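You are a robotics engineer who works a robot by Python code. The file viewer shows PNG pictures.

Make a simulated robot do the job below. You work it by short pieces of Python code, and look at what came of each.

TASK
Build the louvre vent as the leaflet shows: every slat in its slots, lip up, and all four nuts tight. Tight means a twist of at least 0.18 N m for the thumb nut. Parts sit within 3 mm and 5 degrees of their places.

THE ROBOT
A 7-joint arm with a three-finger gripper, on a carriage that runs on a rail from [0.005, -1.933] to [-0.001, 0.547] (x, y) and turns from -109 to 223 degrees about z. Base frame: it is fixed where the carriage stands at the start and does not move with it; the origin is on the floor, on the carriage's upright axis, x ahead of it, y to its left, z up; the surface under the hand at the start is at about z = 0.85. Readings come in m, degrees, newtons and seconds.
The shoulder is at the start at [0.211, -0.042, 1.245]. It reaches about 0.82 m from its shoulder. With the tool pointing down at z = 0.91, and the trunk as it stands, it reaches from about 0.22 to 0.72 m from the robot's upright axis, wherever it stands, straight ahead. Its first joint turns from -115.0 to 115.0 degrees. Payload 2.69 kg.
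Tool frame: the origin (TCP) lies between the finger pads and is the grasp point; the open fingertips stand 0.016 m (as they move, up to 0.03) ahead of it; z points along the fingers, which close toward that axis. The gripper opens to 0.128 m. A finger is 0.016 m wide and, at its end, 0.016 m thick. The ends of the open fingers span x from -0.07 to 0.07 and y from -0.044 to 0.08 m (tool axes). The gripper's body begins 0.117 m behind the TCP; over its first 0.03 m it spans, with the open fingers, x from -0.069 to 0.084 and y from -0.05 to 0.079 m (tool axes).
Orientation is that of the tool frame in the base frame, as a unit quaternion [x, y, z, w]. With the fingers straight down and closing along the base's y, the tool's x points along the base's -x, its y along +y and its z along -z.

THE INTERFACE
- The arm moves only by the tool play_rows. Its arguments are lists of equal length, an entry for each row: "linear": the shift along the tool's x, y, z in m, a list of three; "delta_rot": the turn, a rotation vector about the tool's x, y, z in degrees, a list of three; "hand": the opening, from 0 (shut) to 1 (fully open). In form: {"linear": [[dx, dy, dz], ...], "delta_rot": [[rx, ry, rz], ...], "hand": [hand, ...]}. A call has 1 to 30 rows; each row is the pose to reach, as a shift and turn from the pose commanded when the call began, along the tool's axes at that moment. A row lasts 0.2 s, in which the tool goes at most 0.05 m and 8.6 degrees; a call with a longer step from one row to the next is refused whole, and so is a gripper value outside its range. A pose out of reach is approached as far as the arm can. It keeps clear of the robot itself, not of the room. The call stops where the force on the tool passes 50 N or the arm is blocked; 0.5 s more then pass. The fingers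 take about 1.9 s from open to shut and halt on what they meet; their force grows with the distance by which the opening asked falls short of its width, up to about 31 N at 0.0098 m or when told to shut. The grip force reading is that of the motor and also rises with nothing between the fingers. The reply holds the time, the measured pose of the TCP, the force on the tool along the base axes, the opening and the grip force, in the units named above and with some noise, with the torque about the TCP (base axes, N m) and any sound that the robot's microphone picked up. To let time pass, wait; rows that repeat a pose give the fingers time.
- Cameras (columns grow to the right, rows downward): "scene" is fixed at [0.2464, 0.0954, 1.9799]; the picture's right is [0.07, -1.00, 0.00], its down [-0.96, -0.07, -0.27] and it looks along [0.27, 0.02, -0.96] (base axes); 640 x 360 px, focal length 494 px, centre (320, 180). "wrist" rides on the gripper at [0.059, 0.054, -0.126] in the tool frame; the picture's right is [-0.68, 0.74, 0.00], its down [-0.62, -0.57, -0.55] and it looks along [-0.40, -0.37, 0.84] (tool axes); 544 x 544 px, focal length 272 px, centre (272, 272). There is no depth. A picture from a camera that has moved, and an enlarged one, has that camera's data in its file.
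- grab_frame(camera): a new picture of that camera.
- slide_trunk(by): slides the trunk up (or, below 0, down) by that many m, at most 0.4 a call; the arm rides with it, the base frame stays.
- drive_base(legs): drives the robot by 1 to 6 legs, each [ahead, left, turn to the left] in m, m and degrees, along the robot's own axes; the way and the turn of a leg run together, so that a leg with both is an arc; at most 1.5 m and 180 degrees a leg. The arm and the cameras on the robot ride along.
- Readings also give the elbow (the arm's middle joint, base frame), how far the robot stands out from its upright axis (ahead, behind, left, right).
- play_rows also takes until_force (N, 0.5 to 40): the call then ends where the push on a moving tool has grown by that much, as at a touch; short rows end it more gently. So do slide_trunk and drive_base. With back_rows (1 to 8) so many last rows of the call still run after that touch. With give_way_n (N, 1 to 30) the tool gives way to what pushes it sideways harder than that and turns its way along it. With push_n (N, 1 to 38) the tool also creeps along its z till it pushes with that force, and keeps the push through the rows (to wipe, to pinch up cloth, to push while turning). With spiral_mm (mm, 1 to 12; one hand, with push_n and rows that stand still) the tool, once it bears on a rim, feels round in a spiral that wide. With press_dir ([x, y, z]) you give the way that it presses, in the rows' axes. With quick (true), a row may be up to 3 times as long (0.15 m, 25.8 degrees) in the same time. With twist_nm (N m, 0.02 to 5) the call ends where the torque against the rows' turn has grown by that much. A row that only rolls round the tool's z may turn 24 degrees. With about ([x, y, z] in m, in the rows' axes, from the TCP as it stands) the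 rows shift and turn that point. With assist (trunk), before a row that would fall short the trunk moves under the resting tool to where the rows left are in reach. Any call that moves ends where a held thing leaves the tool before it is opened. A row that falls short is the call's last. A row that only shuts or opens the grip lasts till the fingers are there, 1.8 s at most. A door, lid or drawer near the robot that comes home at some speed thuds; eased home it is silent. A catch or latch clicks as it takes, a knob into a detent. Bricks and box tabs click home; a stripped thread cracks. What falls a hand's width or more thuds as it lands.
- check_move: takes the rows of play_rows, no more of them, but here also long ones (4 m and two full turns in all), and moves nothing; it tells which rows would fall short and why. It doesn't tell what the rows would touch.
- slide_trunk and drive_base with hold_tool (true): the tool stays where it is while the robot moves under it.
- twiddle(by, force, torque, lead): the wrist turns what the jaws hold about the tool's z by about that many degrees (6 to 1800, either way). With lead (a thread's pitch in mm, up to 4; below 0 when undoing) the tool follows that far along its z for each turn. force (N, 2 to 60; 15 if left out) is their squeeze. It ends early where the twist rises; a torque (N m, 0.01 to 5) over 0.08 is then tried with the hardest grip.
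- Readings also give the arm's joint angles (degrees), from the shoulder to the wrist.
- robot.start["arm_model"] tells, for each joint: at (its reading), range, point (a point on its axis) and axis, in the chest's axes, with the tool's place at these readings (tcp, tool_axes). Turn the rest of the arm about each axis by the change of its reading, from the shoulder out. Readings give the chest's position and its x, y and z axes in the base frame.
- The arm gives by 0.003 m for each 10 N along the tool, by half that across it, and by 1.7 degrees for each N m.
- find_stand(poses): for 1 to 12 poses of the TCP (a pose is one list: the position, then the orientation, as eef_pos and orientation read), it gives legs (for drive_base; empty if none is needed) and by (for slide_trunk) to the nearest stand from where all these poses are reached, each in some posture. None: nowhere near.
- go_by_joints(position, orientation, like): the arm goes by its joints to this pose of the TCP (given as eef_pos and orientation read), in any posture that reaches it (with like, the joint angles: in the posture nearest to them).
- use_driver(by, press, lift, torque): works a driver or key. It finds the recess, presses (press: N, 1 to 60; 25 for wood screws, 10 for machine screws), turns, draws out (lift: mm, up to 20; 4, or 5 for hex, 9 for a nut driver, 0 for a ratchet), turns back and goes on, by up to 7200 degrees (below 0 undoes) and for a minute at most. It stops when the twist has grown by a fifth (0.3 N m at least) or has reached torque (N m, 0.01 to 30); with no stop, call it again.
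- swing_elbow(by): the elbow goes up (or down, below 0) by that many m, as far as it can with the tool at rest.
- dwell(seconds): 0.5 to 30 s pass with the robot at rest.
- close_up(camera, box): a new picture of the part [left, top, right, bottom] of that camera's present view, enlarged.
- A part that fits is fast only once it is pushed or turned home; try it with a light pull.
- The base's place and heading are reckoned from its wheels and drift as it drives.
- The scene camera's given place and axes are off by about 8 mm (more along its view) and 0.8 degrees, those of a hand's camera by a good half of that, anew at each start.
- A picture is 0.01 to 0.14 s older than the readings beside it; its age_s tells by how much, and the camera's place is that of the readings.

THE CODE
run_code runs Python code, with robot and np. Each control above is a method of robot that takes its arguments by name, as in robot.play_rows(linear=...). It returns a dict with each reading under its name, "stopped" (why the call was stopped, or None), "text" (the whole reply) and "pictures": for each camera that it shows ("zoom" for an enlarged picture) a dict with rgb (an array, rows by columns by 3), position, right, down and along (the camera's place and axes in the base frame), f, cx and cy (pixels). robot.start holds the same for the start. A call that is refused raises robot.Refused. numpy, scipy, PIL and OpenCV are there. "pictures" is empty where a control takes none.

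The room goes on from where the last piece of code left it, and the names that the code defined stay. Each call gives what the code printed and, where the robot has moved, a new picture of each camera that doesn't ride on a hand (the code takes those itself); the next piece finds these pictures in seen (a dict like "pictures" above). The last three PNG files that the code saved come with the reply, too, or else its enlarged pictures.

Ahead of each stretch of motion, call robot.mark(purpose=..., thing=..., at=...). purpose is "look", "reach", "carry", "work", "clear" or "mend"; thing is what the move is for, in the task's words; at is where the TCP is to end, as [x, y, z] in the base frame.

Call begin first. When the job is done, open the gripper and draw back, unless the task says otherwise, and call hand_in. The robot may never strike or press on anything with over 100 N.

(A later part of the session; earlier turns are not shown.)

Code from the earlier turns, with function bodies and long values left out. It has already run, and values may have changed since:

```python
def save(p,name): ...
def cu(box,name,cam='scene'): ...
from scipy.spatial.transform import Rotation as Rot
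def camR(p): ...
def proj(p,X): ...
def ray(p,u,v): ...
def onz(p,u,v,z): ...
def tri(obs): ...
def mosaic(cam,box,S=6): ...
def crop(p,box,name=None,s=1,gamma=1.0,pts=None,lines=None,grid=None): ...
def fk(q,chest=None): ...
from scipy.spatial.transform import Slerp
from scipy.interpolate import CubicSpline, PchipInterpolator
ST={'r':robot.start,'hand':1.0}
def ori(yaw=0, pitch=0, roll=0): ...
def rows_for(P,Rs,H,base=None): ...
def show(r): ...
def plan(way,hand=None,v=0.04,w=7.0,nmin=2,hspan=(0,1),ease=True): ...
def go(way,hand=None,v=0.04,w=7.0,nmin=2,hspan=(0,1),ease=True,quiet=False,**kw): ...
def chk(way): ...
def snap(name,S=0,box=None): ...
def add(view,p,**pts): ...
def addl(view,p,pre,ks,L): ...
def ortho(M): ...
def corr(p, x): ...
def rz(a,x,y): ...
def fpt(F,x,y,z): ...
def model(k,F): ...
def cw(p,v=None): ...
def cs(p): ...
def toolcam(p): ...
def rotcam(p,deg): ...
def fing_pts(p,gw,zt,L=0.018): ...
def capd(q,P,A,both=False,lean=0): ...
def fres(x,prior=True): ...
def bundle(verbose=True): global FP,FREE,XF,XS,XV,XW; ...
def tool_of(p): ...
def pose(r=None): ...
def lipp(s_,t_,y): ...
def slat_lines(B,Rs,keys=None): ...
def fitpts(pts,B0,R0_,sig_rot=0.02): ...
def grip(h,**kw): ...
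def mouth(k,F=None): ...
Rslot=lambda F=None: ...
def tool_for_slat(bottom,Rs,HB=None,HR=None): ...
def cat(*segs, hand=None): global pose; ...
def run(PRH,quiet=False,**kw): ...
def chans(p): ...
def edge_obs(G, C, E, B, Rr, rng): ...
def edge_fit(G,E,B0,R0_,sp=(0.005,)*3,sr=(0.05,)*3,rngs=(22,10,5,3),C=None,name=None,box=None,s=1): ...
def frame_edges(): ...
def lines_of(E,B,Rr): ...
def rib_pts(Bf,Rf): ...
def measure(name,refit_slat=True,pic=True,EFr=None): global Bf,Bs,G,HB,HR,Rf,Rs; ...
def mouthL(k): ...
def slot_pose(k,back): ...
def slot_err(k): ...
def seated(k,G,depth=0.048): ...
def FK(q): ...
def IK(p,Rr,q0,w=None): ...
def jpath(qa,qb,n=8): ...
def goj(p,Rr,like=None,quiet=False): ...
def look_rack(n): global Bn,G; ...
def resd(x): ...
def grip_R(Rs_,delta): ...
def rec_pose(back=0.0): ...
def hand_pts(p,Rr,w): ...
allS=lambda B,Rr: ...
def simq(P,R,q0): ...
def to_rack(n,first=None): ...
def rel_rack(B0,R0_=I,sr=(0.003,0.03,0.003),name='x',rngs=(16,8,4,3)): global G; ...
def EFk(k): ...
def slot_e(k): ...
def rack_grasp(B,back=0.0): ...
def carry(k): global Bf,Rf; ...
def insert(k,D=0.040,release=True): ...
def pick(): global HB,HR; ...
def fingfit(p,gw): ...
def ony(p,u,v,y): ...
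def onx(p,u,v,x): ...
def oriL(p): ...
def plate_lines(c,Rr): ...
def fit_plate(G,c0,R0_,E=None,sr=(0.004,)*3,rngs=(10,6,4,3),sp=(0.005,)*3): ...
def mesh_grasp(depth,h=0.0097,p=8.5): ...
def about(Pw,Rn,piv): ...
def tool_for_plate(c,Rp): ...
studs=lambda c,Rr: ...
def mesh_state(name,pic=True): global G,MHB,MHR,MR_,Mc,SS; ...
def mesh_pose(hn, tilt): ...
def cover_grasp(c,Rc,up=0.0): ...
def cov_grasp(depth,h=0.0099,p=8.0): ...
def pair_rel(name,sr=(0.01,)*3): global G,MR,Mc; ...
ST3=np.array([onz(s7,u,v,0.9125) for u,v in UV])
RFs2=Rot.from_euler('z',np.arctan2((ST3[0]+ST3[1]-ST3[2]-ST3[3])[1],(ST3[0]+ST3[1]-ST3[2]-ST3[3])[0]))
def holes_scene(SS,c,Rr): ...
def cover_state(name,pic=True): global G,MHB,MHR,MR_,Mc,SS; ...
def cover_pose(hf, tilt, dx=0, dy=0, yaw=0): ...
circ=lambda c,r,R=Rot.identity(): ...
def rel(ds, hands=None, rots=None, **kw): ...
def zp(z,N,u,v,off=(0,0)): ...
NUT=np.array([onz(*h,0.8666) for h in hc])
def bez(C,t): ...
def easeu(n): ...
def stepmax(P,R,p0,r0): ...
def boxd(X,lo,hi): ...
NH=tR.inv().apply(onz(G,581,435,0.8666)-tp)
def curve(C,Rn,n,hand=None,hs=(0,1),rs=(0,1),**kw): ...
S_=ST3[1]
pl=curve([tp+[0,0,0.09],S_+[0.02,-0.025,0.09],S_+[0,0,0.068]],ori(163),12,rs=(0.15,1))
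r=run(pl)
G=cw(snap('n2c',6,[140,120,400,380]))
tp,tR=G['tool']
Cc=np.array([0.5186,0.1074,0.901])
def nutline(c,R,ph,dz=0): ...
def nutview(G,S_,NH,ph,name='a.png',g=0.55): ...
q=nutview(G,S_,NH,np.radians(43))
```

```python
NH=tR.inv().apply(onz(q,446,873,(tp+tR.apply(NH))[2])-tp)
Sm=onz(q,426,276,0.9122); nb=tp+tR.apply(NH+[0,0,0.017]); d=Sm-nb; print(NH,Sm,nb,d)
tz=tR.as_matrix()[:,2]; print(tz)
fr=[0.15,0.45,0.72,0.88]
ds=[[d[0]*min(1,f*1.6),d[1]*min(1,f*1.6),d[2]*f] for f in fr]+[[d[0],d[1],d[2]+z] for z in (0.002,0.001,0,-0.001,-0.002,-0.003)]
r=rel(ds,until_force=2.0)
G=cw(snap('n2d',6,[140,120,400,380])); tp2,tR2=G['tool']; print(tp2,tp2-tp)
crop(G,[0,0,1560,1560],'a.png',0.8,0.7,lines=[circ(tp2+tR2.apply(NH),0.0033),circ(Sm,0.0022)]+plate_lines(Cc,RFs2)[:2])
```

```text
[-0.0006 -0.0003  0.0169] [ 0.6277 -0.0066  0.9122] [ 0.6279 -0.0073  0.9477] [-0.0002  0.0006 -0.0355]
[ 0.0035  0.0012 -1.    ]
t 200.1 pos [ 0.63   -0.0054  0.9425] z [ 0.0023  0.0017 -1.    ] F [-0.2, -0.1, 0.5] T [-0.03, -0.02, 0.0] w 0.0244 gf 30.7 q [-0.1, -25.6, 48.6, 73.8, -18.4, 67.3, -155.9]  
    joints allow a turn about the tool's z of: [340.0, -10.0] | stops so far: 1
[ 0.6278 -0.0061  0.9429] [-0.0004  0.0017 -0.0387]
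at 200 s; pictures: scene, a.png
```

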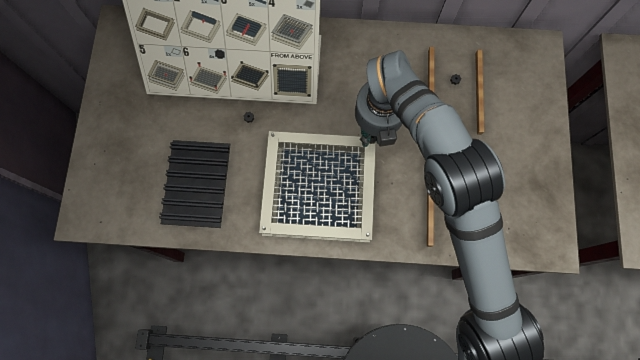

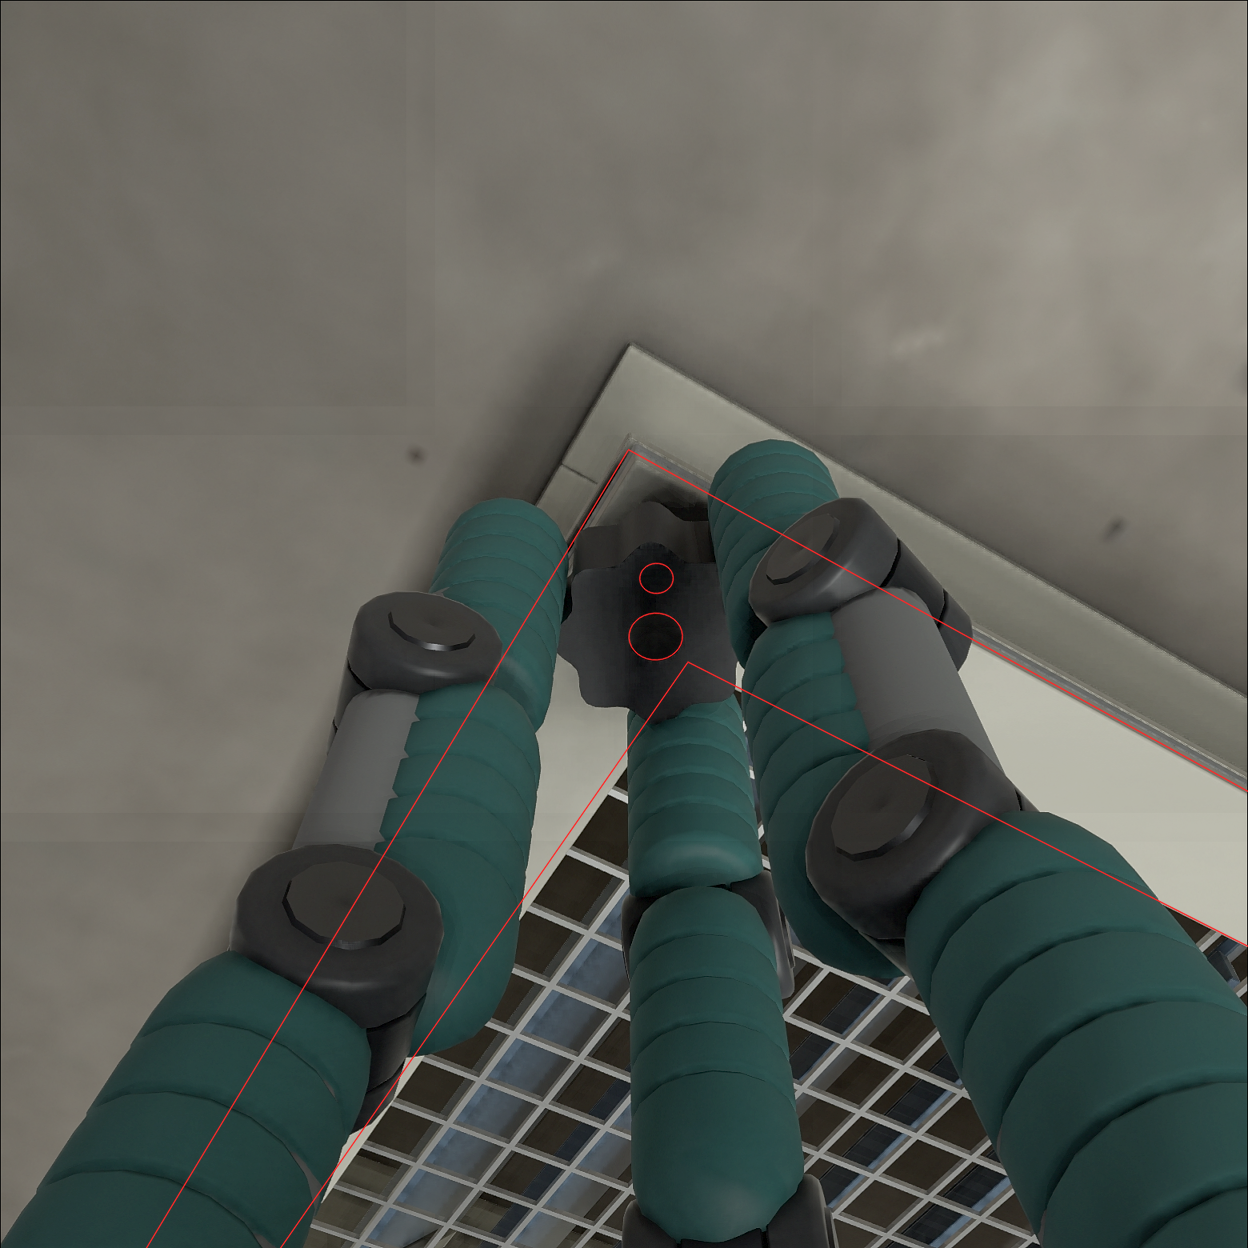

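```python
r=rel([[0,0,-0.0007*i] for i in range(1,9)],until_force=2.0)
print(pose()[0]); 
r=robot.dwell(seconds=0.5) if False else r
```

```text
t 201.7 pos [ 0.6287 -0.0043  0.9405] z [ 0.0003  0.002  -1.    ] F [-1.4, -1.3, -0.1] T [0.01, 0.06, 0.01] w 0.0244 gf 31.3 q [0.0, -25.6, 49.0, 73.9, -18.3, 66.8, -155.7] STOP: stopped in row 6: the force on the tool changed by as much as was asked; the commanded pose now lies on the row's line, as far along as the tool got
    joints allow a turn about the tool's z of: [340.0, -10.0] | stops so far: 1 | stopped in row 6: the force on the tool changed by as much as was asked; the commanded pose now lies on the row's line, as far along as the tool got
[ 0.6285 -0.008   0.9405]
at 202 s; pictures: scene
```

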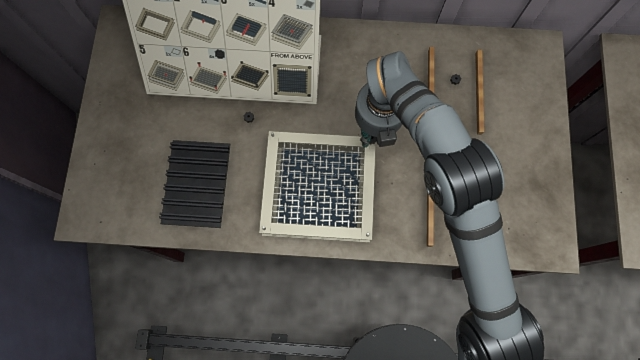

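```python
robot.mark(purpose='work',thing='thumb nut',at=[float(S_[0]),float(S_[1]),0.935])
def turn(deg,step=22,dz=0,**kw):
    n=int(np.ceil(abs(deg)/step))+1; w=np.ones(n); w[0]=w[-1]=0.5; a=np.cumsum(w)/w.sum()
    r=robot.play_rows(linear=[[0,0,float(dz*t)] for t in a],delta_rot=[[0,0,float(deg*t)] for t in a],hand=[ST['hand']]*n,**kw); ST['r']=r; show(r); return r
try:
    r=turn(310,push_n=3,twist_nm=0.15,about=[-0.0005,-0.0002,0.0])
except robot.Refused as e:
    print('refused',e)
print(np.mean([pose()[0] for i in range(3)],0))
G=cw(snap('n2e',6,[140,120,400,380])); tp2,tR2=G['tool']
crop(G,[0,0,1560,1560],'a.png',0.8,0.7,lines=[circ(tp2+tR2.apply(NH),0.0033)]+plate_lines(Cc,RFs2)[:2])
```

```text
t 205.3 pos [ 0.6294 -0.0045  0.9398] z [-0.0019 -0.0006 -1.    ] F [-0.9, 0.3, 2.2] T [0.02, -0.04, 0.01] w 0.0244 gf 30.0 q [-31.5, 16.6, 48.0, 76.3, -17.8, 65.3, 143.8]  
    joints allow a turn about the tool's z of: [30.0, -320.0] | stops so far: 1
[ 0.6278 -0.0069  0.9392]
at 205 s; pictures: scene, a.png
```

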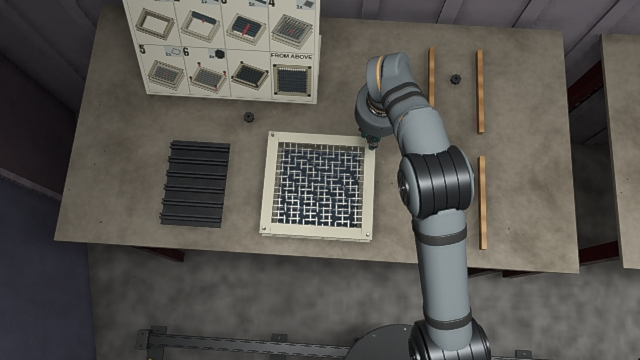

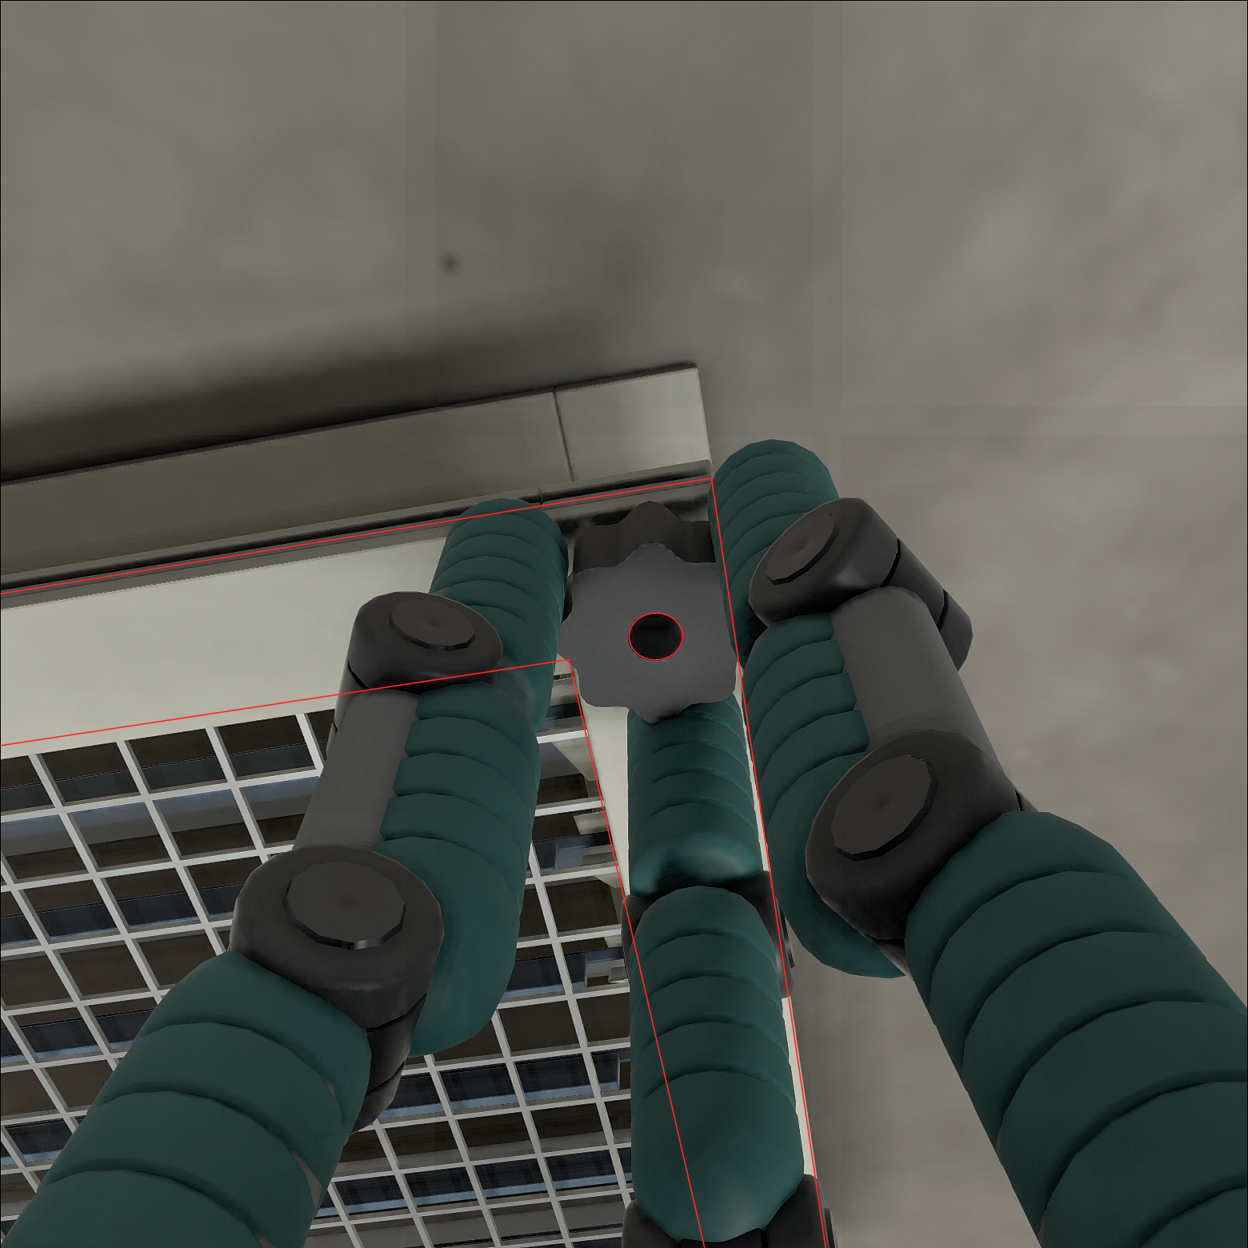

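```python
r=robot.twiddle(by=1800,force=15,torque=0.26,lead=1.0); ST['r']=r; print(r['text']); ST['hand']=r['grip_width']/0.128
print(pose()[0])
G=cw(snap('n2f',6,[140,120,400,380])); tp2,tR2=G['tool']
crop(G,[0,0,1560,1560],'a.png',0.8,0.7,lines=[circ(np.r_[S_[:2],0.918],0.0033)]+plate_lines(Cc,RFs2)[:2])
```

```text
Traceback (most recent call last):
  File "code107", line 1, in <module>
    r=robot.twiddle(by=1800,force=15,torque=0.26,lead=1.0); ST['r']=r; print(r['text']); ST['hand']=r['grip_width']/0.128
Refused: the controller broke the call off; the robot may have moved
at 262 s; pictures: scene
```

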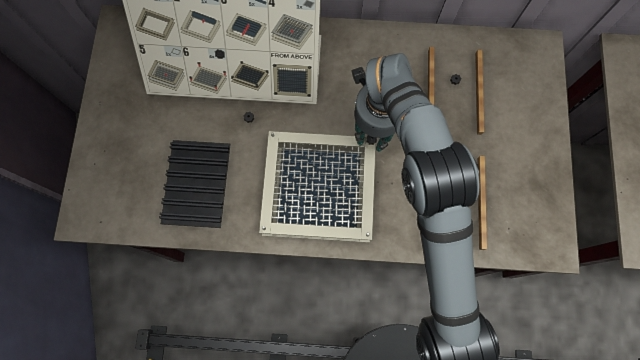

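```python
r=robot.grab_frame(camera='wrist'); print(r['text']); print({k:v for k,v in r.items() if k not in('pictures','text')})
G=cw(snap('n2f',6,[140,120,400,380])); tp2,tR2=G['tool']; print(tp2,tR2.as_matrix())
crop(G,[0,0,1560,1560],'a.png',0.8,0.7,lines=[circ(np.r_[S_[:2],0.918],0.0033)]+plate_lines(Cc,RFs2)[:2])
SS=cs(mosaic('scene',[245,115,395,260])); crop(SS,[0,0,900,870],'b.png',1.3,0.8,pts=ST3)
```

```text
taken
{'stopped': None, 'taken': ''}
[ 0.6279 -0.0064  0.9357] [[ 0.2766  0.961   0.0004]
 [ 0.961  -0.2766 -0.0026]
 [-0.0024  0.0011 -1.    ]]
at 262 s; pictures: a.png, b.png
```

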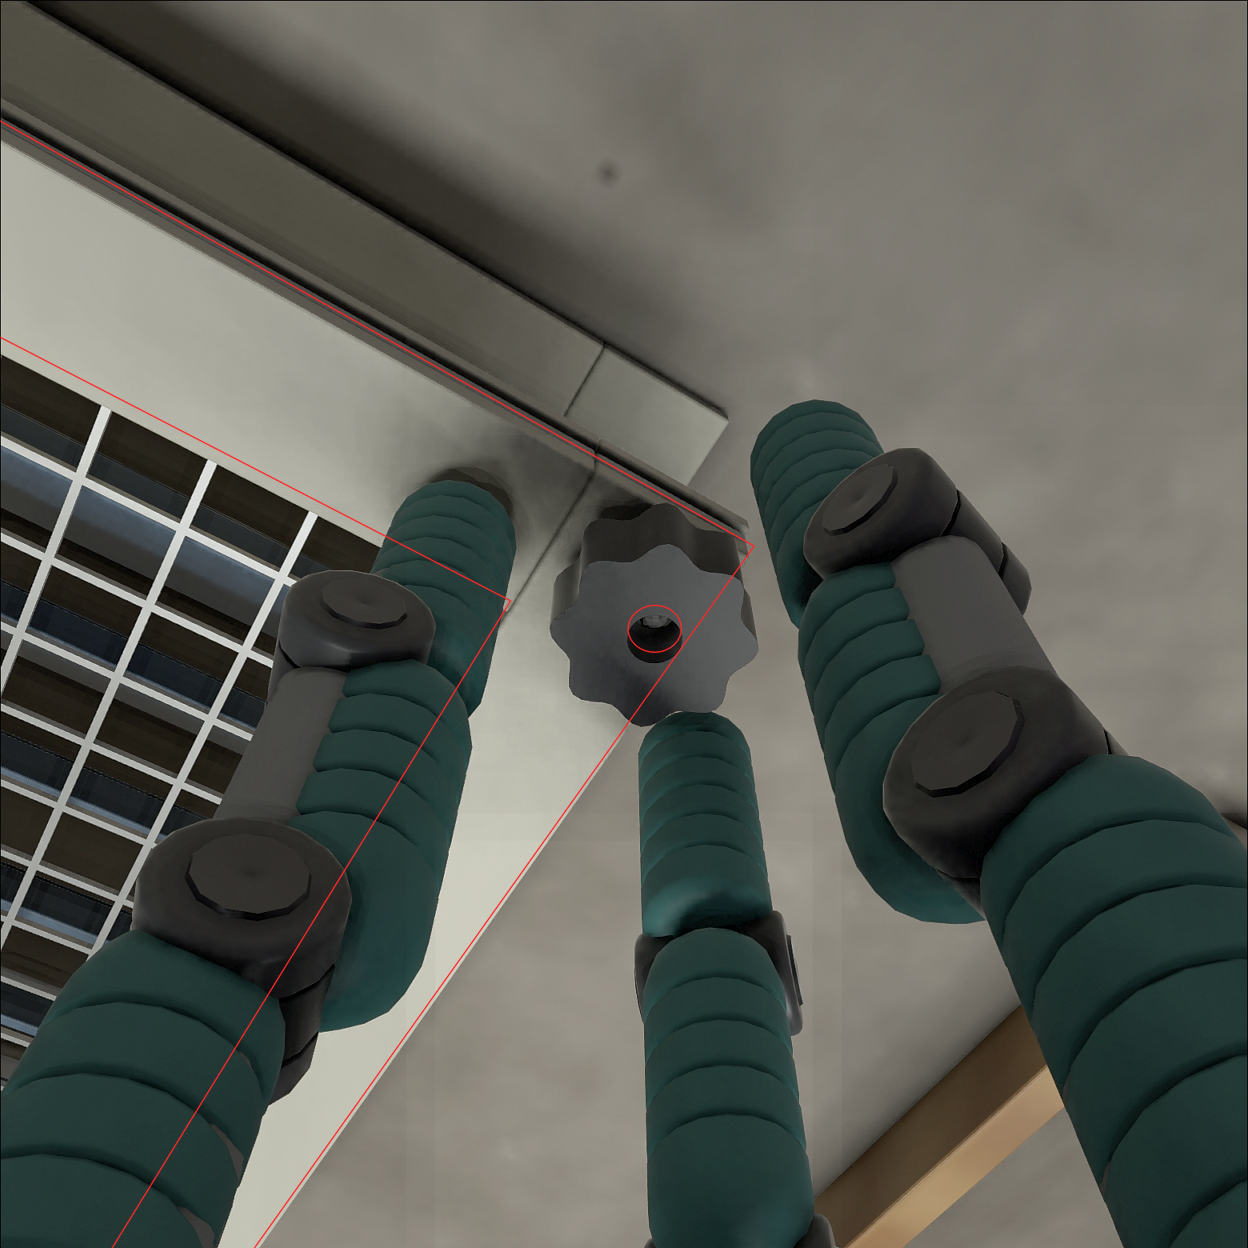

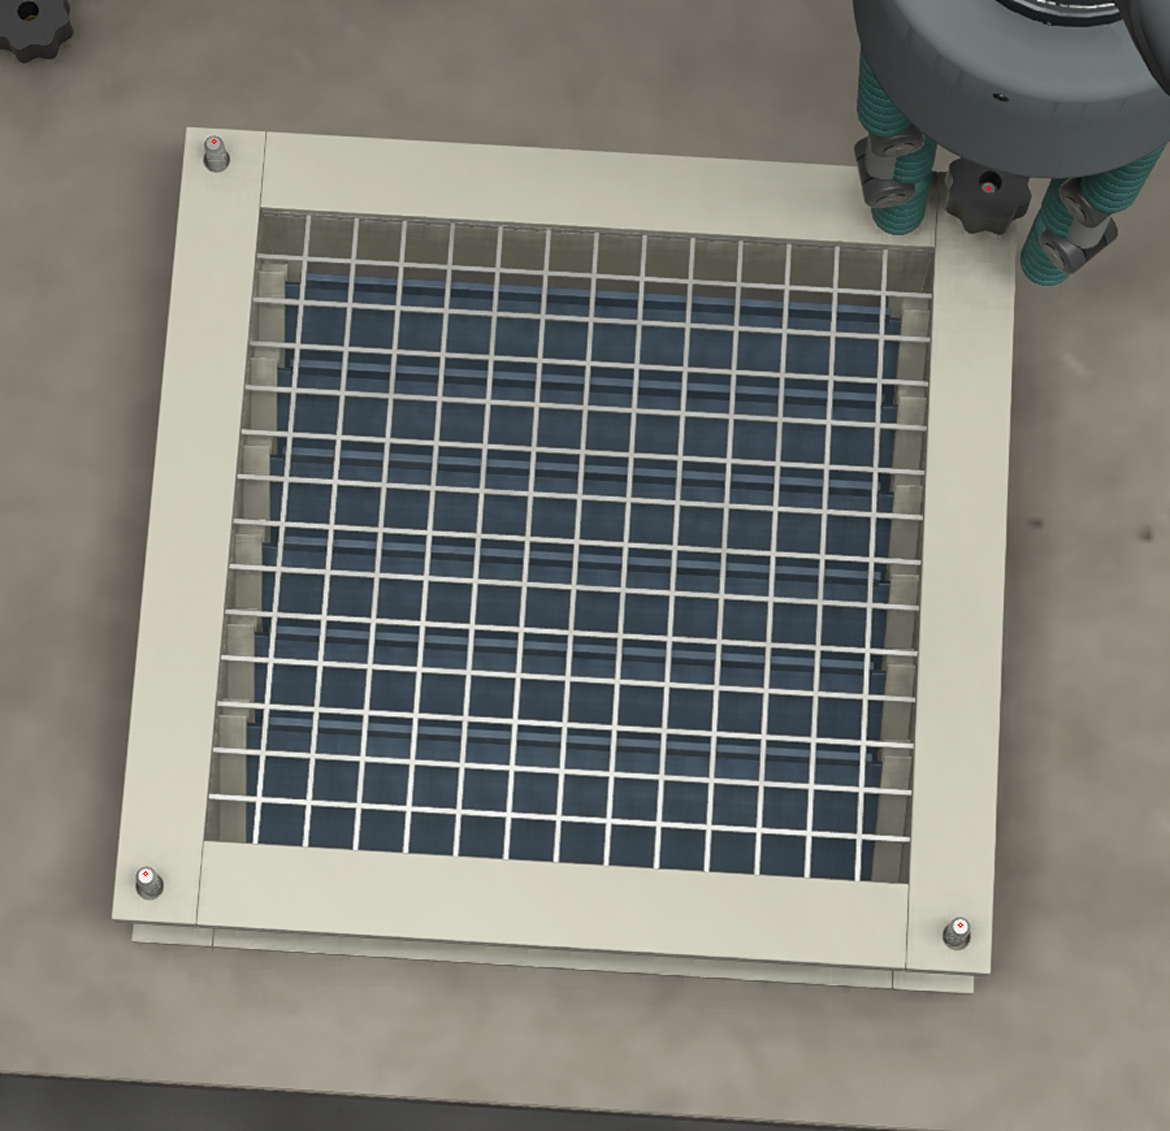

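```python
import time
t0=time.time()
try:
    r=robot.twiddle(by=400,force=15,torque=0.26,lead=1.0); ST['r']=r; print(r['text']); ST['hand']=r['grip_width']/0.128
except robot.Refused as e:
    print('refused',e)
print('wall',time.time()-t0,pose()[0])
G=cw(snap('n2g',6,[140,120,400,380])); tp2,tR2=G['tool']
crop(G,[300,300,1260,1260],'a.png',1,0.7,lines=[circ(np.r_[S_[:2],0.918],0.0033)])
```

```text
time_s: 292.4
eef_pos: [0.6286, -0.0055, 0.9348]
orientation: [0.082, 0.997, -0.003, 0.0]
ft_force: [0.7, -0.1, -0.3]
mean force: [0.18, 0.14, -0.03]
wrist_torque: [-0.02, 0.0, 0.0]
grip_width: 0.0373
grasp_force: 0.1
joint angles: [-14.2, -6.9, 47.6, 78.4, -17.5, 63.5, 13.3]
elbow: [0.4335, -0.0807, 1.326]
trunk travel left (down, up): [-0.772, 0.218]
robot x, y, heading: [0.0024, -0.1974, -0.0]
stands out: [0.699, 0.218, 0.958, 1.943]
chest position: [0.0014, -0.2008, 1.1555]
chest axes: [[1.0, -0.0024, 0.0], [0.0024, 1.0, 0.0], [0.0, 0.0, 1.0]]
stops so far: 1
fingers rolled: 233.0
strokes: 4
stopped: the twist at the wrist rose to the torque asked for
wall 180.99263310432434 [ 0.6281 -0.0069  0.9319]
at 292 s; pictures: scene, a.png
```

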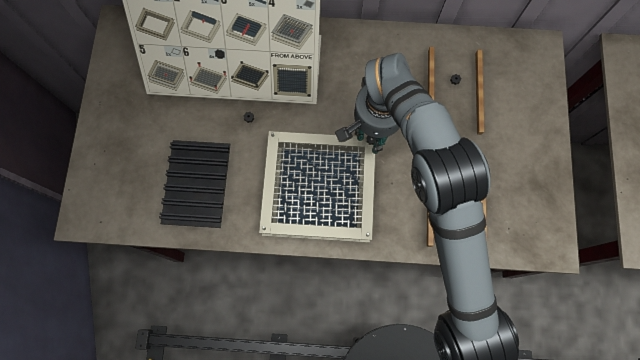

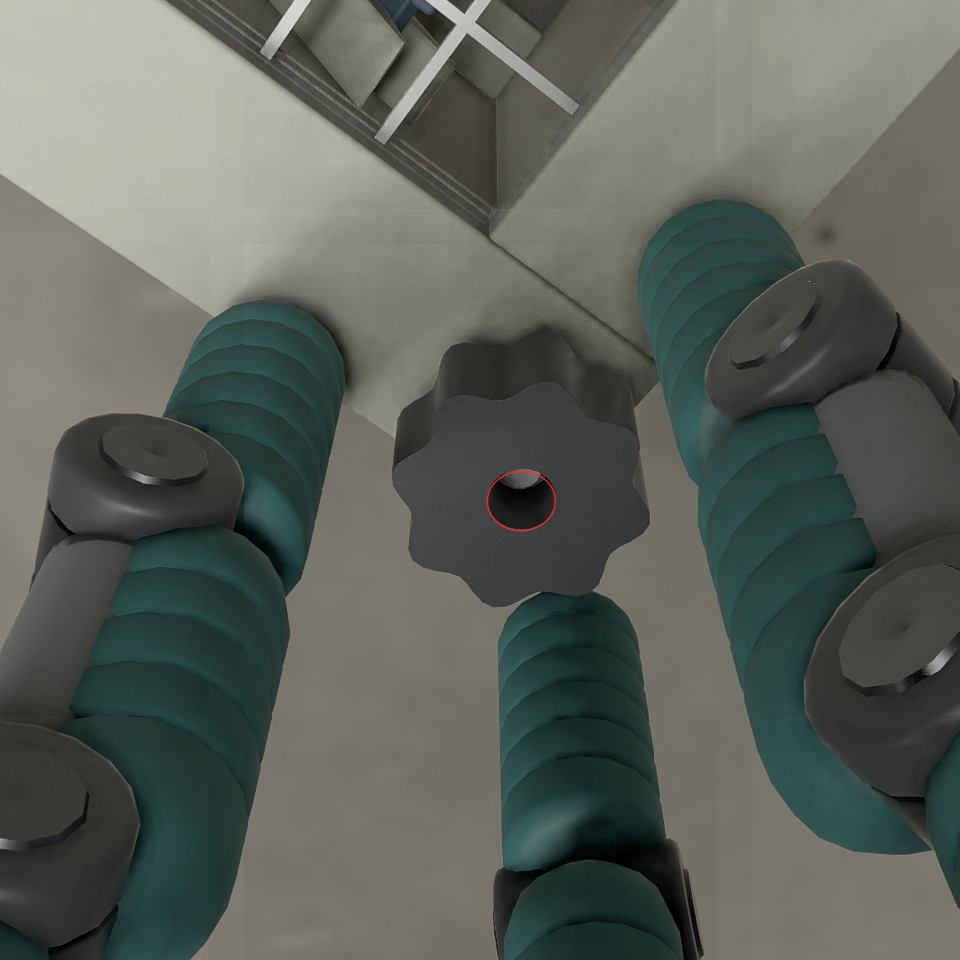

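```python
CH=np.array(ST['r']['chest position']); q=np.array(ST['r']['joint angles'])
p0,r0=pose(); print(p0, 'yaw now',np.degrees((r0*ori(0).inv()).as_rotvec()))
# nut 3 against the batten ends
S0=cs(mosaic('scene',[400,115,500,175]))
for yaw in (0,30,60,90):
    X=hand_pts(np.r_[NUT[2][:2],0.884],ori(yaw),0.036)
    print(yaw,[round(boxd(X,lo,hi).min(),4) for lo,hi in (([0.399,-0.158,0.85],[0.619,-0.146,0.8695]),([0.679,-0.158,0.85],[0.899,-0.146,0.8695]))], IK(np.r_[NUT[2][:2],0.884],ori(yaw),q)[0].round(0))
B=lambda x0,x1,y0,y1:np.array([[x0,y0,.8695],[x1,y0,.8695],[x1,y1,.8695],[x0,y1,.8695],[x0,y0,.8695]])
crop(S0,[0,0,600,360],'a.png',2,0.8,lines=[B(.399,.619,-.158,-.146),B(.679,.899,-.158,-.146),B(.399,.619,-.278,-.266),circ(NUT[2],0.013)])
for yaw in (90,150,180): print(yaw,IK(ST3[3]+[0,0,0.03],ori(yaw),[-21,-12,18,139,-7,27,-63-(yaw-90)]))
```

```text
[ 0.6281 -0.0069  0.9319] yaw now [-0.2268  0.0022 -9.3694]
0 [np.float64(0.0018), np.float64(0.0372)] [  0.  -3.  48.  93. -12.  46.  -9.]
30 [np.float64(-0.0078), np.float64(0.0252)] [  5.  -9.  48.  93. -12.  46. -37.]
60 [np.float64(0.0017), np.float64(0.0213)] [  8. -14.  48.  92. -12.  46. -66.]
90 [np.float64(0.0147), np.float64(0.0292)] [ 11. -18.  49.  91. -12.  47. -95.]
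90 (array([-21.5185, -12.405 ,  16.7031, 139.008 ,  -7.137 ,  28.1255, -63.2217]), np.float64(6.576268007435787e-06))
150 (array([ -21.5185,  -12.4053,   16.7004,  139.0132,   -7.1363,   28.1227, -123.2206]), np.float64(6.555362049717628e-06))
180 (array([ -21.5175,  -12.4053,   16.6994,  139.015 ,   -7.136 ,   28.1216, -153.2213]), np.float64(6.549024099745506e-06))
at 292 s; pictures: a.png
```

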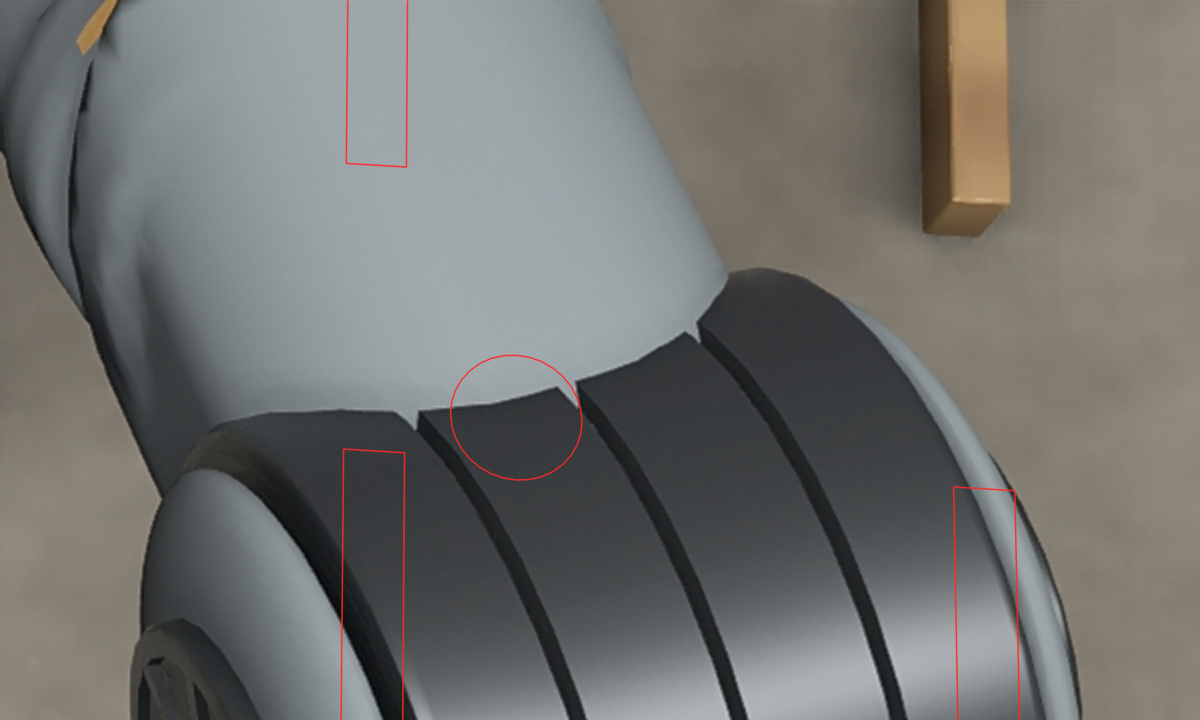

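```python
def path(way,n,hand=None,hs=(0,1),rs=(0,1),Rn=None):
    # smooth path through waypoints, rows evenly spaced with eased ends
    p0,r0=pose(); Ps=np.array([p0]+list(way)); s=np.r_[0,np.cumsum(np.linalg.norm(np.diff(Ps,axis=0),axis=1)**0.6)]; s/=s[-1]
    f=PchipInterpolator(s,Ps); u=easeu(n); P=f(u); sl=Slerp([0,1],Rot.concatenate([r0,Rn if Rn is not None else r0]))
    R=[sl(np.clip((t-rs[0])/(rs[1]-rs[0]),0,1)) for t in u]
    h0=ST['hand']; h1=h0 if hand is None else hand
    H=h0+(h1-h0)*np.clip((u-hs[0])/(hs[1]-hs[0]),0,1)
    print('steps',stepmax(P,R,p0,r0)); return (P,R,H,(p0,r0))
N=NUT[2]
p0=np.array([0.628,-0.0065,0.934])
pl=path([p0+[0,0,0.032],(p0+N)/2*[1,1,0]+[0,0,0.985],np.r_[N[:2],0.945],np.r_[N[:2],0.915]],17,hand=0.28,Rn=ori(90),rs=(0.08,0.92))
print(np.round(pl[0],3))
robot.mark(purpose='reach',thing='thumb nut',at=[float(N[0]),float(N[1]),0.884])
r=run(pl)
G=cw(snap('n3a',6,[140,120,400,380])); crop(G,[200,200,1400,1400],'a.png',0.8,0.7,lines=[circ(N,0.013),circ(N,0.0033)]); print(G['tool'][0])
```

```text
steps (np.float64(0.024342739847701644), np.float64(7.939403422652697))
[[ 0.628 -0.007  0.937]
 [ 0.628 -0.007  0.947]
 [ 0.628 -0.007  0.96 ]
 [ 0.628 -0.007  0.968]
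 [ 0.628 -0.017  0.974]
 [ 0.628 -0.037  0.979]
 [ 0.628 -0.061  0.983]
 [ 0.628 -0.084  0.985]
 [ 0.628 -0.103  0.984]
 [ 0.629 -0.126  0.979]
 [ 0.629 -0.149  0.971]
 [ 0.629 -0.168  0.961]
 [ 0.629 -0.179  0.95 ]
 [ 0.629 -0.181  0.939]
 [ 0.629 -0.181  0.927]
 [ 0.629 -0.181  0.919]
 [ 0.629 -0.181  0.915]]
t 296.1 pos [ 0.6284 -0.1805  0.917 ] z [ 0.0014  0.0014 -1.    ] F [-0.2, -0.3, -0.1] T [0.0, 0.03, 0.04] w 0.0366 gf 0.1 q [10.8, -18.0, 44.3, 90.2, -13.9, 52.9, -97.1]  
    joints allow a turn about the tool's z of: [280.0, -80.0] | stops so far: 1
[ 0.6276 -0.18    0.9171]
at 296 s; pictures: scene, a.png
```

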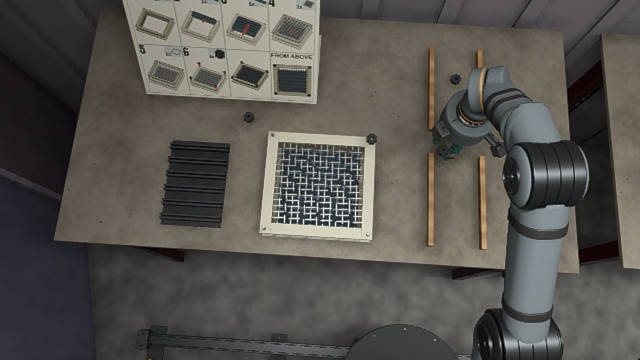

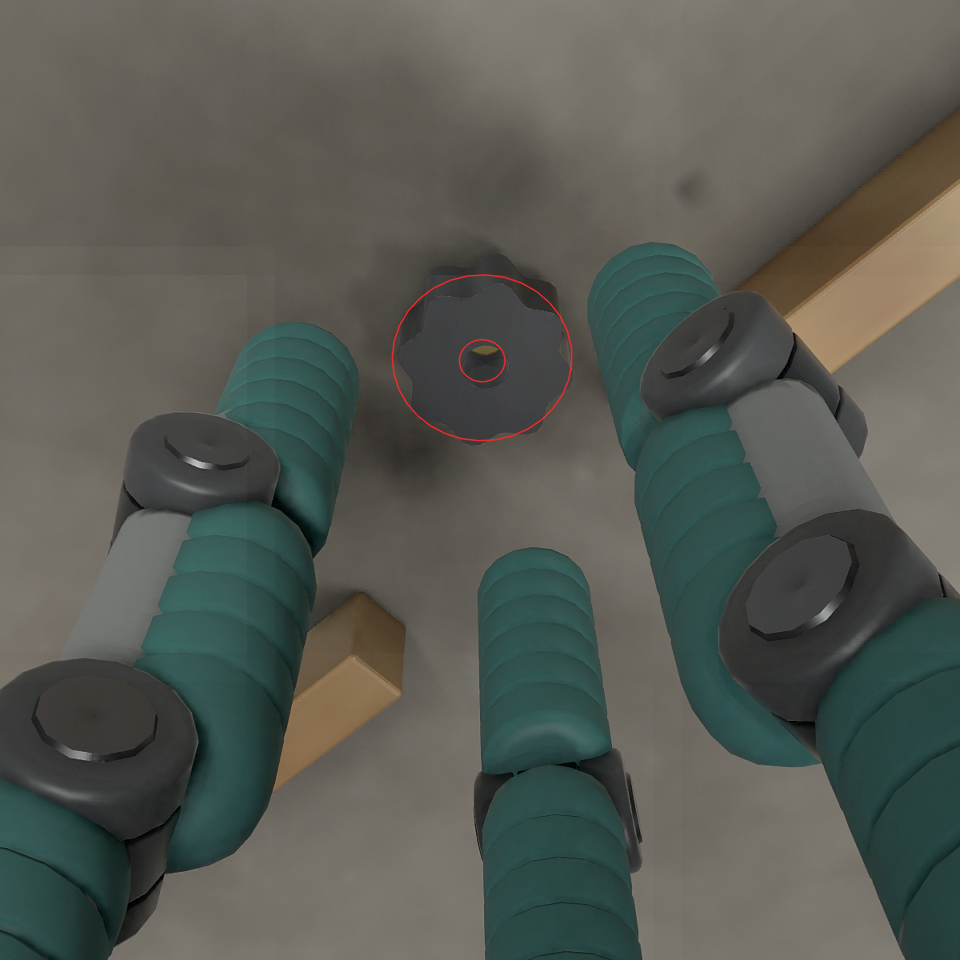

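```python
def pick(N,yaw,name):
    global G,NH
    r=go([(np.r_[N[:2],0.884],ori(yaw))],v=0.012,until_force=5)
    assert not r['stopped']
    r=grip(0.0); assert 0.021<r['grip_width']<0.028
    G=cw(snap(name,6,[225,215,315,305]))
    return G
G3=pick(N+[0.0003,0.0003,0],90,'n3b')
S_=ST3[2]; p0=np.r_[N[:2],0.884]
pl=path([p0+[0,0,0.045],[0.575,-0.08,0.985],S_+[0.025,-0.045,0.078],S_+[0,0,0.068]],21,Rn=ori(200),rs=(0.08,1.0))
print(simq(pl[0],pl[1],ST['r']['joint angles'])[::4].round(0)); print(np.round(pl[0],3)[::2])
robot.mark(purpose='carry',thing='thumb nut',at=[float(S_[0]),float(S_[1]),0.9405])
r=run(pl)
G=cw(snap('n3c',6,[140,120,400,380])); tp,tR=G['tool']; print(tp,G3['tool'][0])
NH=np.array([0,0,G3['tool'][0][2]-0.8666]); q=nutview(G,S_,NH,np.radians(43))
```

```text
t 297.9 pos [ 0.6315 -0.1794  0.8847] z [ 0.0014  0.0014 -1.    ] F [1.0, 0.7, 0.3] T [0.01, -0.02, 0.01] w 0.0366 gf 0.0 q [10.9, -18.1, 48.7, 90.4, -12.3, 47.4, -95.4]  
    joints allow a turn about the tool's z of: [280.0, -80.0] | stops so far: 1
t 298.6 pos [ 0.6317 -0.1797  0.8845] z [-0.0014 -0.0042 -1.    ] F [-0.7, -0.8, -0.2] T [0.0, 0.03, 0.02] w 0.0246 gf 30.0 q [10.6, -17.9, 48.9, 89.9, -12.9, 48.0, -95.2]  
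    mean force: [0.1, 0.17, 0.64] | joints allow a turn about the tool's z of: [280.0, -80.0] | stops so far: 1
steps (np.float64(0.040760497612520125), np.float64(6.326768706648165))
[[  11.  -18.   48.   90.  -13.   49.  -96.]
 [  10.  -19.   40.   90.  -16.   58. -112.]
 [   3.  -24.   31.   99.  -16.   60. -125.]
 [  -8.  -32.   29.  101.  -16.   59. -132.]
 [ -17.  -39.   34.   91.  -18.   65. -143.]
 [ -20.  -41.   38.   85.  -18.   66. -157.]]
[[ 0.63  -0.18   0.89 ]
 [ 0.629 -0.181  0.918]
 [ 0.623 -0.17   0.947]
 [ 0.599 -0.126  0.974]
 [ 0.572 -0.074  0.985]
 [ 0.539 -0.013  0.988]
 [ 0.5    0.057  0.989]
 [ 0.463  0.125  0.99 ]
 [ 0.435  0.176  0.99 ]
 [ 0.416  0.21   0.985]
 [ 0.41   0.222  0.98 ]]
t 303.3 pos [0.4113 0.2215 0.9802] z [-0.0003  0.002  -1.    ] F [-0.2, 0.4, 0.2] T [-0.02, -0.05, 0.01] w 0.0246 gf 30.5 q [-19.1, -42.6, 38.9, 83.6, -18.2, 67.2, -157.0]  
    joints allow a turn about the tool's z of: [340.0, -10.0] | stops so far: 1
[0.4113 0.2213 0.9814] [ 0.6296 -0.1802  0.8842]
at 303 s; pictures: scene, a.png
```

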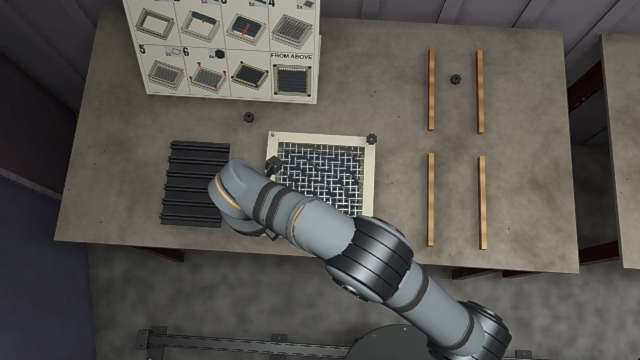

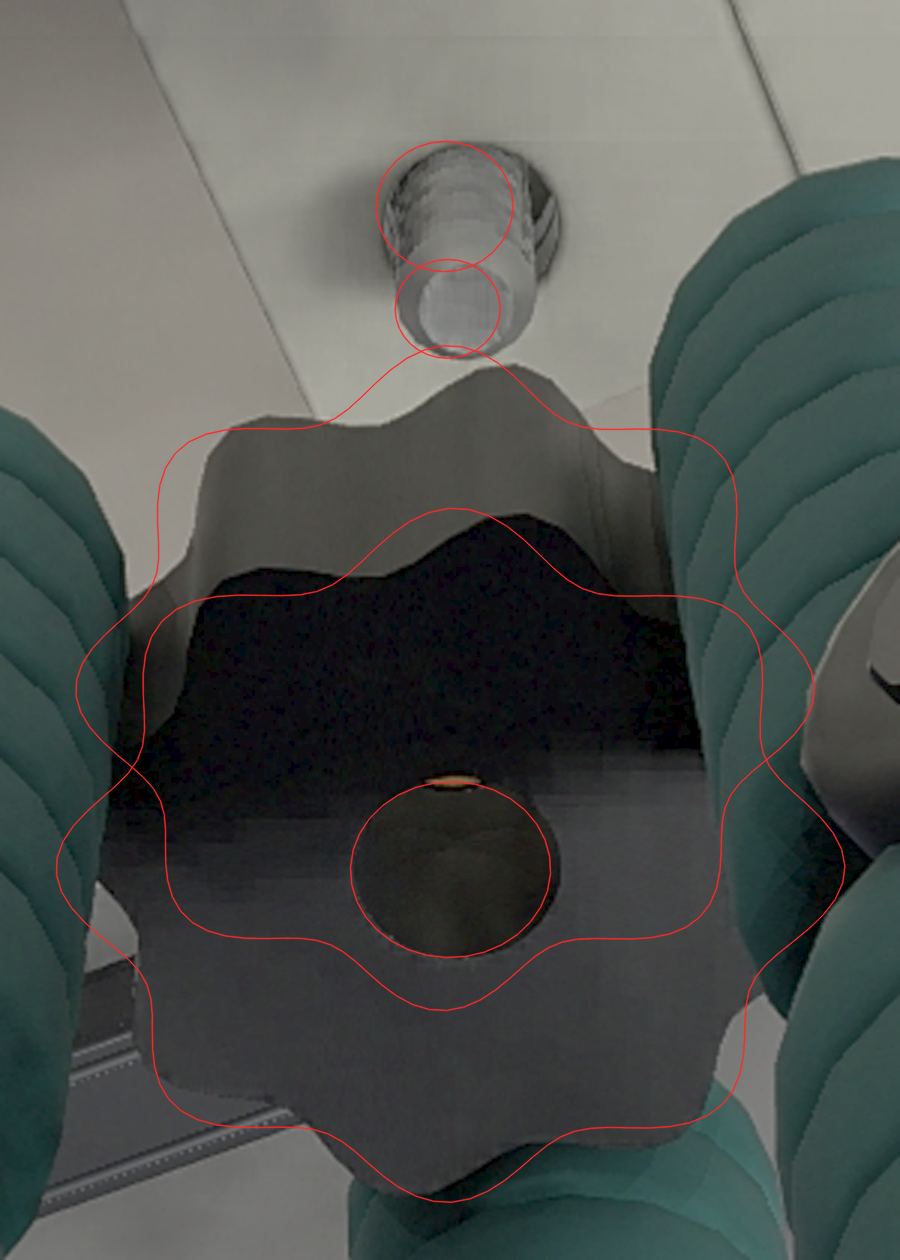

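```python
def seton(q,G,hole,stud):
    global NH,Sm
    tp,tR=G['tool']
    NH=tR.inv().apply(onz(q,*hole,(tp+tR.apply(NH))[2])-tp)
    Sm=onz(q,*stud,0.9122); nb=tp+tR.apply(NH+[0,0,0.017]); d=Sm-nb; print('NH',NH,'stud',Sm,'d',d)
    fr=[0.15,0.42,0.68,0.86]
    ds=[[d[0]*min(1,f*1.6),d[1]*min(1,f*1.6),d[2]*f] for f in fr]+[[d[0],d[1],d[2]+z] for z in (0.002,0.0005,-0.001,-0.0022,-0.0034,-0.0044,-0.0052,-0.006)]
    r=rel(ds,until_force=2.5); print(pose()[0]); return r
r=seton(q,G,(456,868),(466,312))
if pose()[0][2]<0.9432:
    robot.mark(purpose='work',thing='thumb nut',at=[float(S_[0]),float(S_[1]),0.935])
    r=turn(315,push_n=3,twist_nm=0.15,about=[float(NH[0])*0.8,float(NH[1])*0.8,0.0]); print(pose()[0])
```

```text
NH [-0.      0.0002  0.0176] stud [0.4091 0.2209 0.9122] d [-0.0022 -0.0003 -0.0346]
t 306.5 pos [0.41   0.2222 0.941 ] z [ 0.  0. -1.] F [-0.6, -0.8, -2.3] T [-0.04, 0.01, 0.01] w 0.0246 gf 30.8 q [-17.7, -44.5, 43.0, 86.3, -15.8, 59.1, -153.8] STOP: stopped in row 12: the force on the tool changed by as much as was asked; the commanded pose now lies on the row's line, as far along as the tool got
    joints allow a turn about the tool's z of: [330.0, -10.0] | stops so far: 1 | stopped in row 12: the force on the tool changed by as much as was asked; the commanded pose now lies on the row's line, as far along as the tool got
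[0.4083 0.2199 0.9401]
t 310.2 pos [0.4095 0.2217 0.9398] z [-0.0021  0.0034 -1.    ] F [1.1, 1.0, 3.4] T [0.01, 0.01, 0.04] w 0.0246 gf 31.3 q [-39.4, -15.6, 38.1, 96.7, -13.6, 52.6, 155.9]  
    joints allow a turn about the tool's z of: [20.0, -330.0] | stops so far: 1
[0.4093 0.2202 0.9386]
at 310 s; pictures: scene
```

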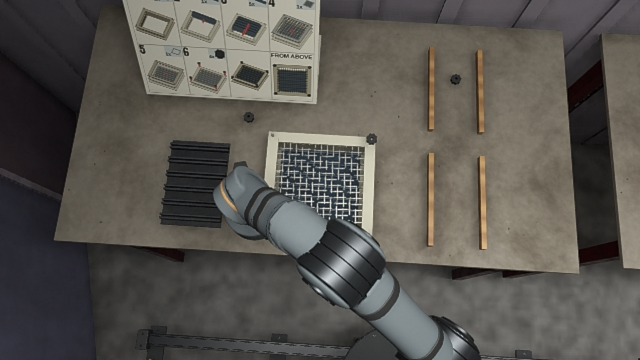

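```python
def tw(by,torque=0.26):
    t0=time.time()
    r=robot.twiddle(by=by,force=15,torque=torque,lead=1.0); ST['r']=r; ST['hand']=r['grip_width']/0.128
    print(' | '.join(l for l in r['text'].split('\n') if l.split(':')[0] not in ('elbow','trunk travel left (down, up)','robot x, y, heading','stands out','chest position','chest axes')))
    print('wall',time.time()-t0,pose()[0]); return r
def look(name,S_):
    global G
    G=cw(snap(name,6,[190,170,350,330])); crop(G,[0,0,960,960],'a.png',0.8,0.7,lines=[circ(np.r_[S_[:2],0.918],0.0033)])
r=tw(720); look('n3e',S_)
```

```text
time_s: 355.7 | eef_pos: [0.4095, 0.2215, 0.9368] | orientation: [0.846, 0.533, -0.007, 0.0] | ft_force: [0.8, -0.9, 0.3] | mean force: [-0.08, 0.24, -0.14] | wrist_torque: [0.03, 0.0, -0.02] | grip_width: 0.0365 | grasp_force: 0.1 | joint angles: [-42.8, -10.8, 38.7, 96.3, -13.7, 53.2, 154.8] | stops so far: 1 | fingers rolled: 720.0 | strokes: 5
wall 159.6559944152832 [0.4088 0.2205 0.9372]
at 356 s; pictures: scene, a.png
```

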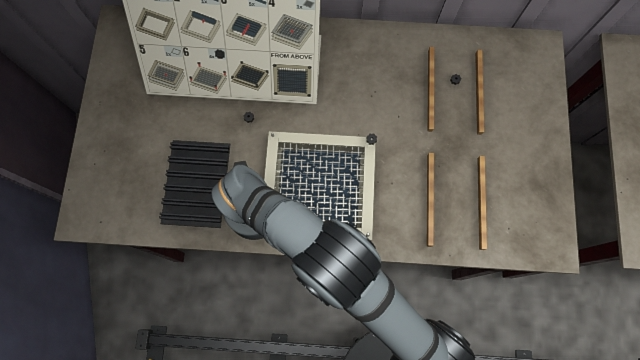

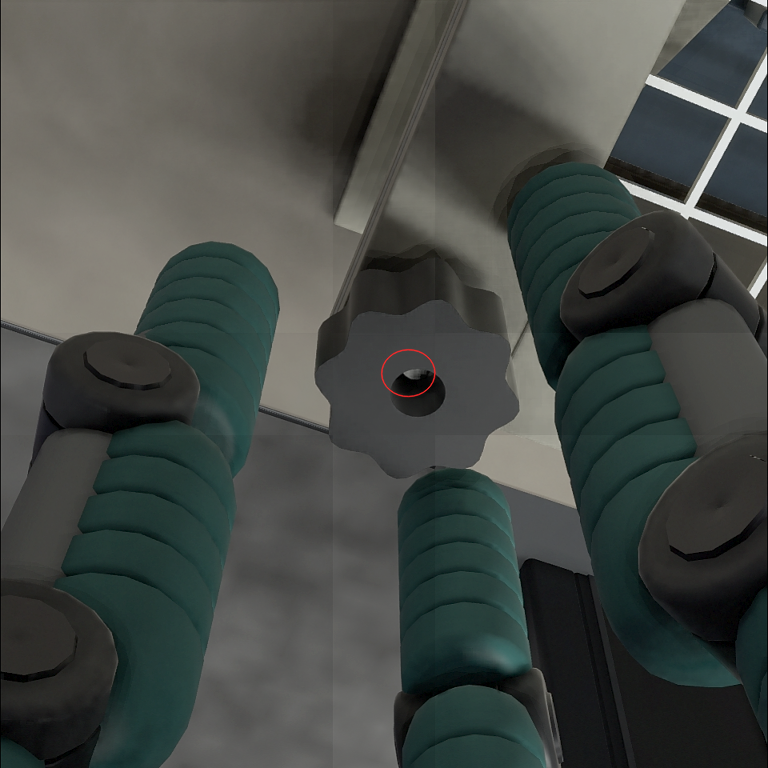

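```python
r=tw(600); look('n3f',S_)
```

```text
time_s: 397.2 | eef_pos: [0.411, 0.2221, 0.9353] | orientation: [-0.286, 0.958, -0.005, -0.007] | ft_force: [1.3, 0.1, 0.8] | mean force: [0.01, -0.05, 0.16] | wrist_torque: [-0.04, -0.03, 0.01] | grip_width: 0.0372 | grasp_force: 0.1 | joint angles: [-29.7, -28.8, 41.3, 91.6, -14.7, 56.1, 10.0] | stops so far: 1 | fingers rolled: 413.0 | strokes: 5 | stopped: the twist at the wrist rose to the torque asked for
wall 140.09427523612976 [0.4084 0.2225 0.9349]
at 397 s; pictures: scene, a.png
```

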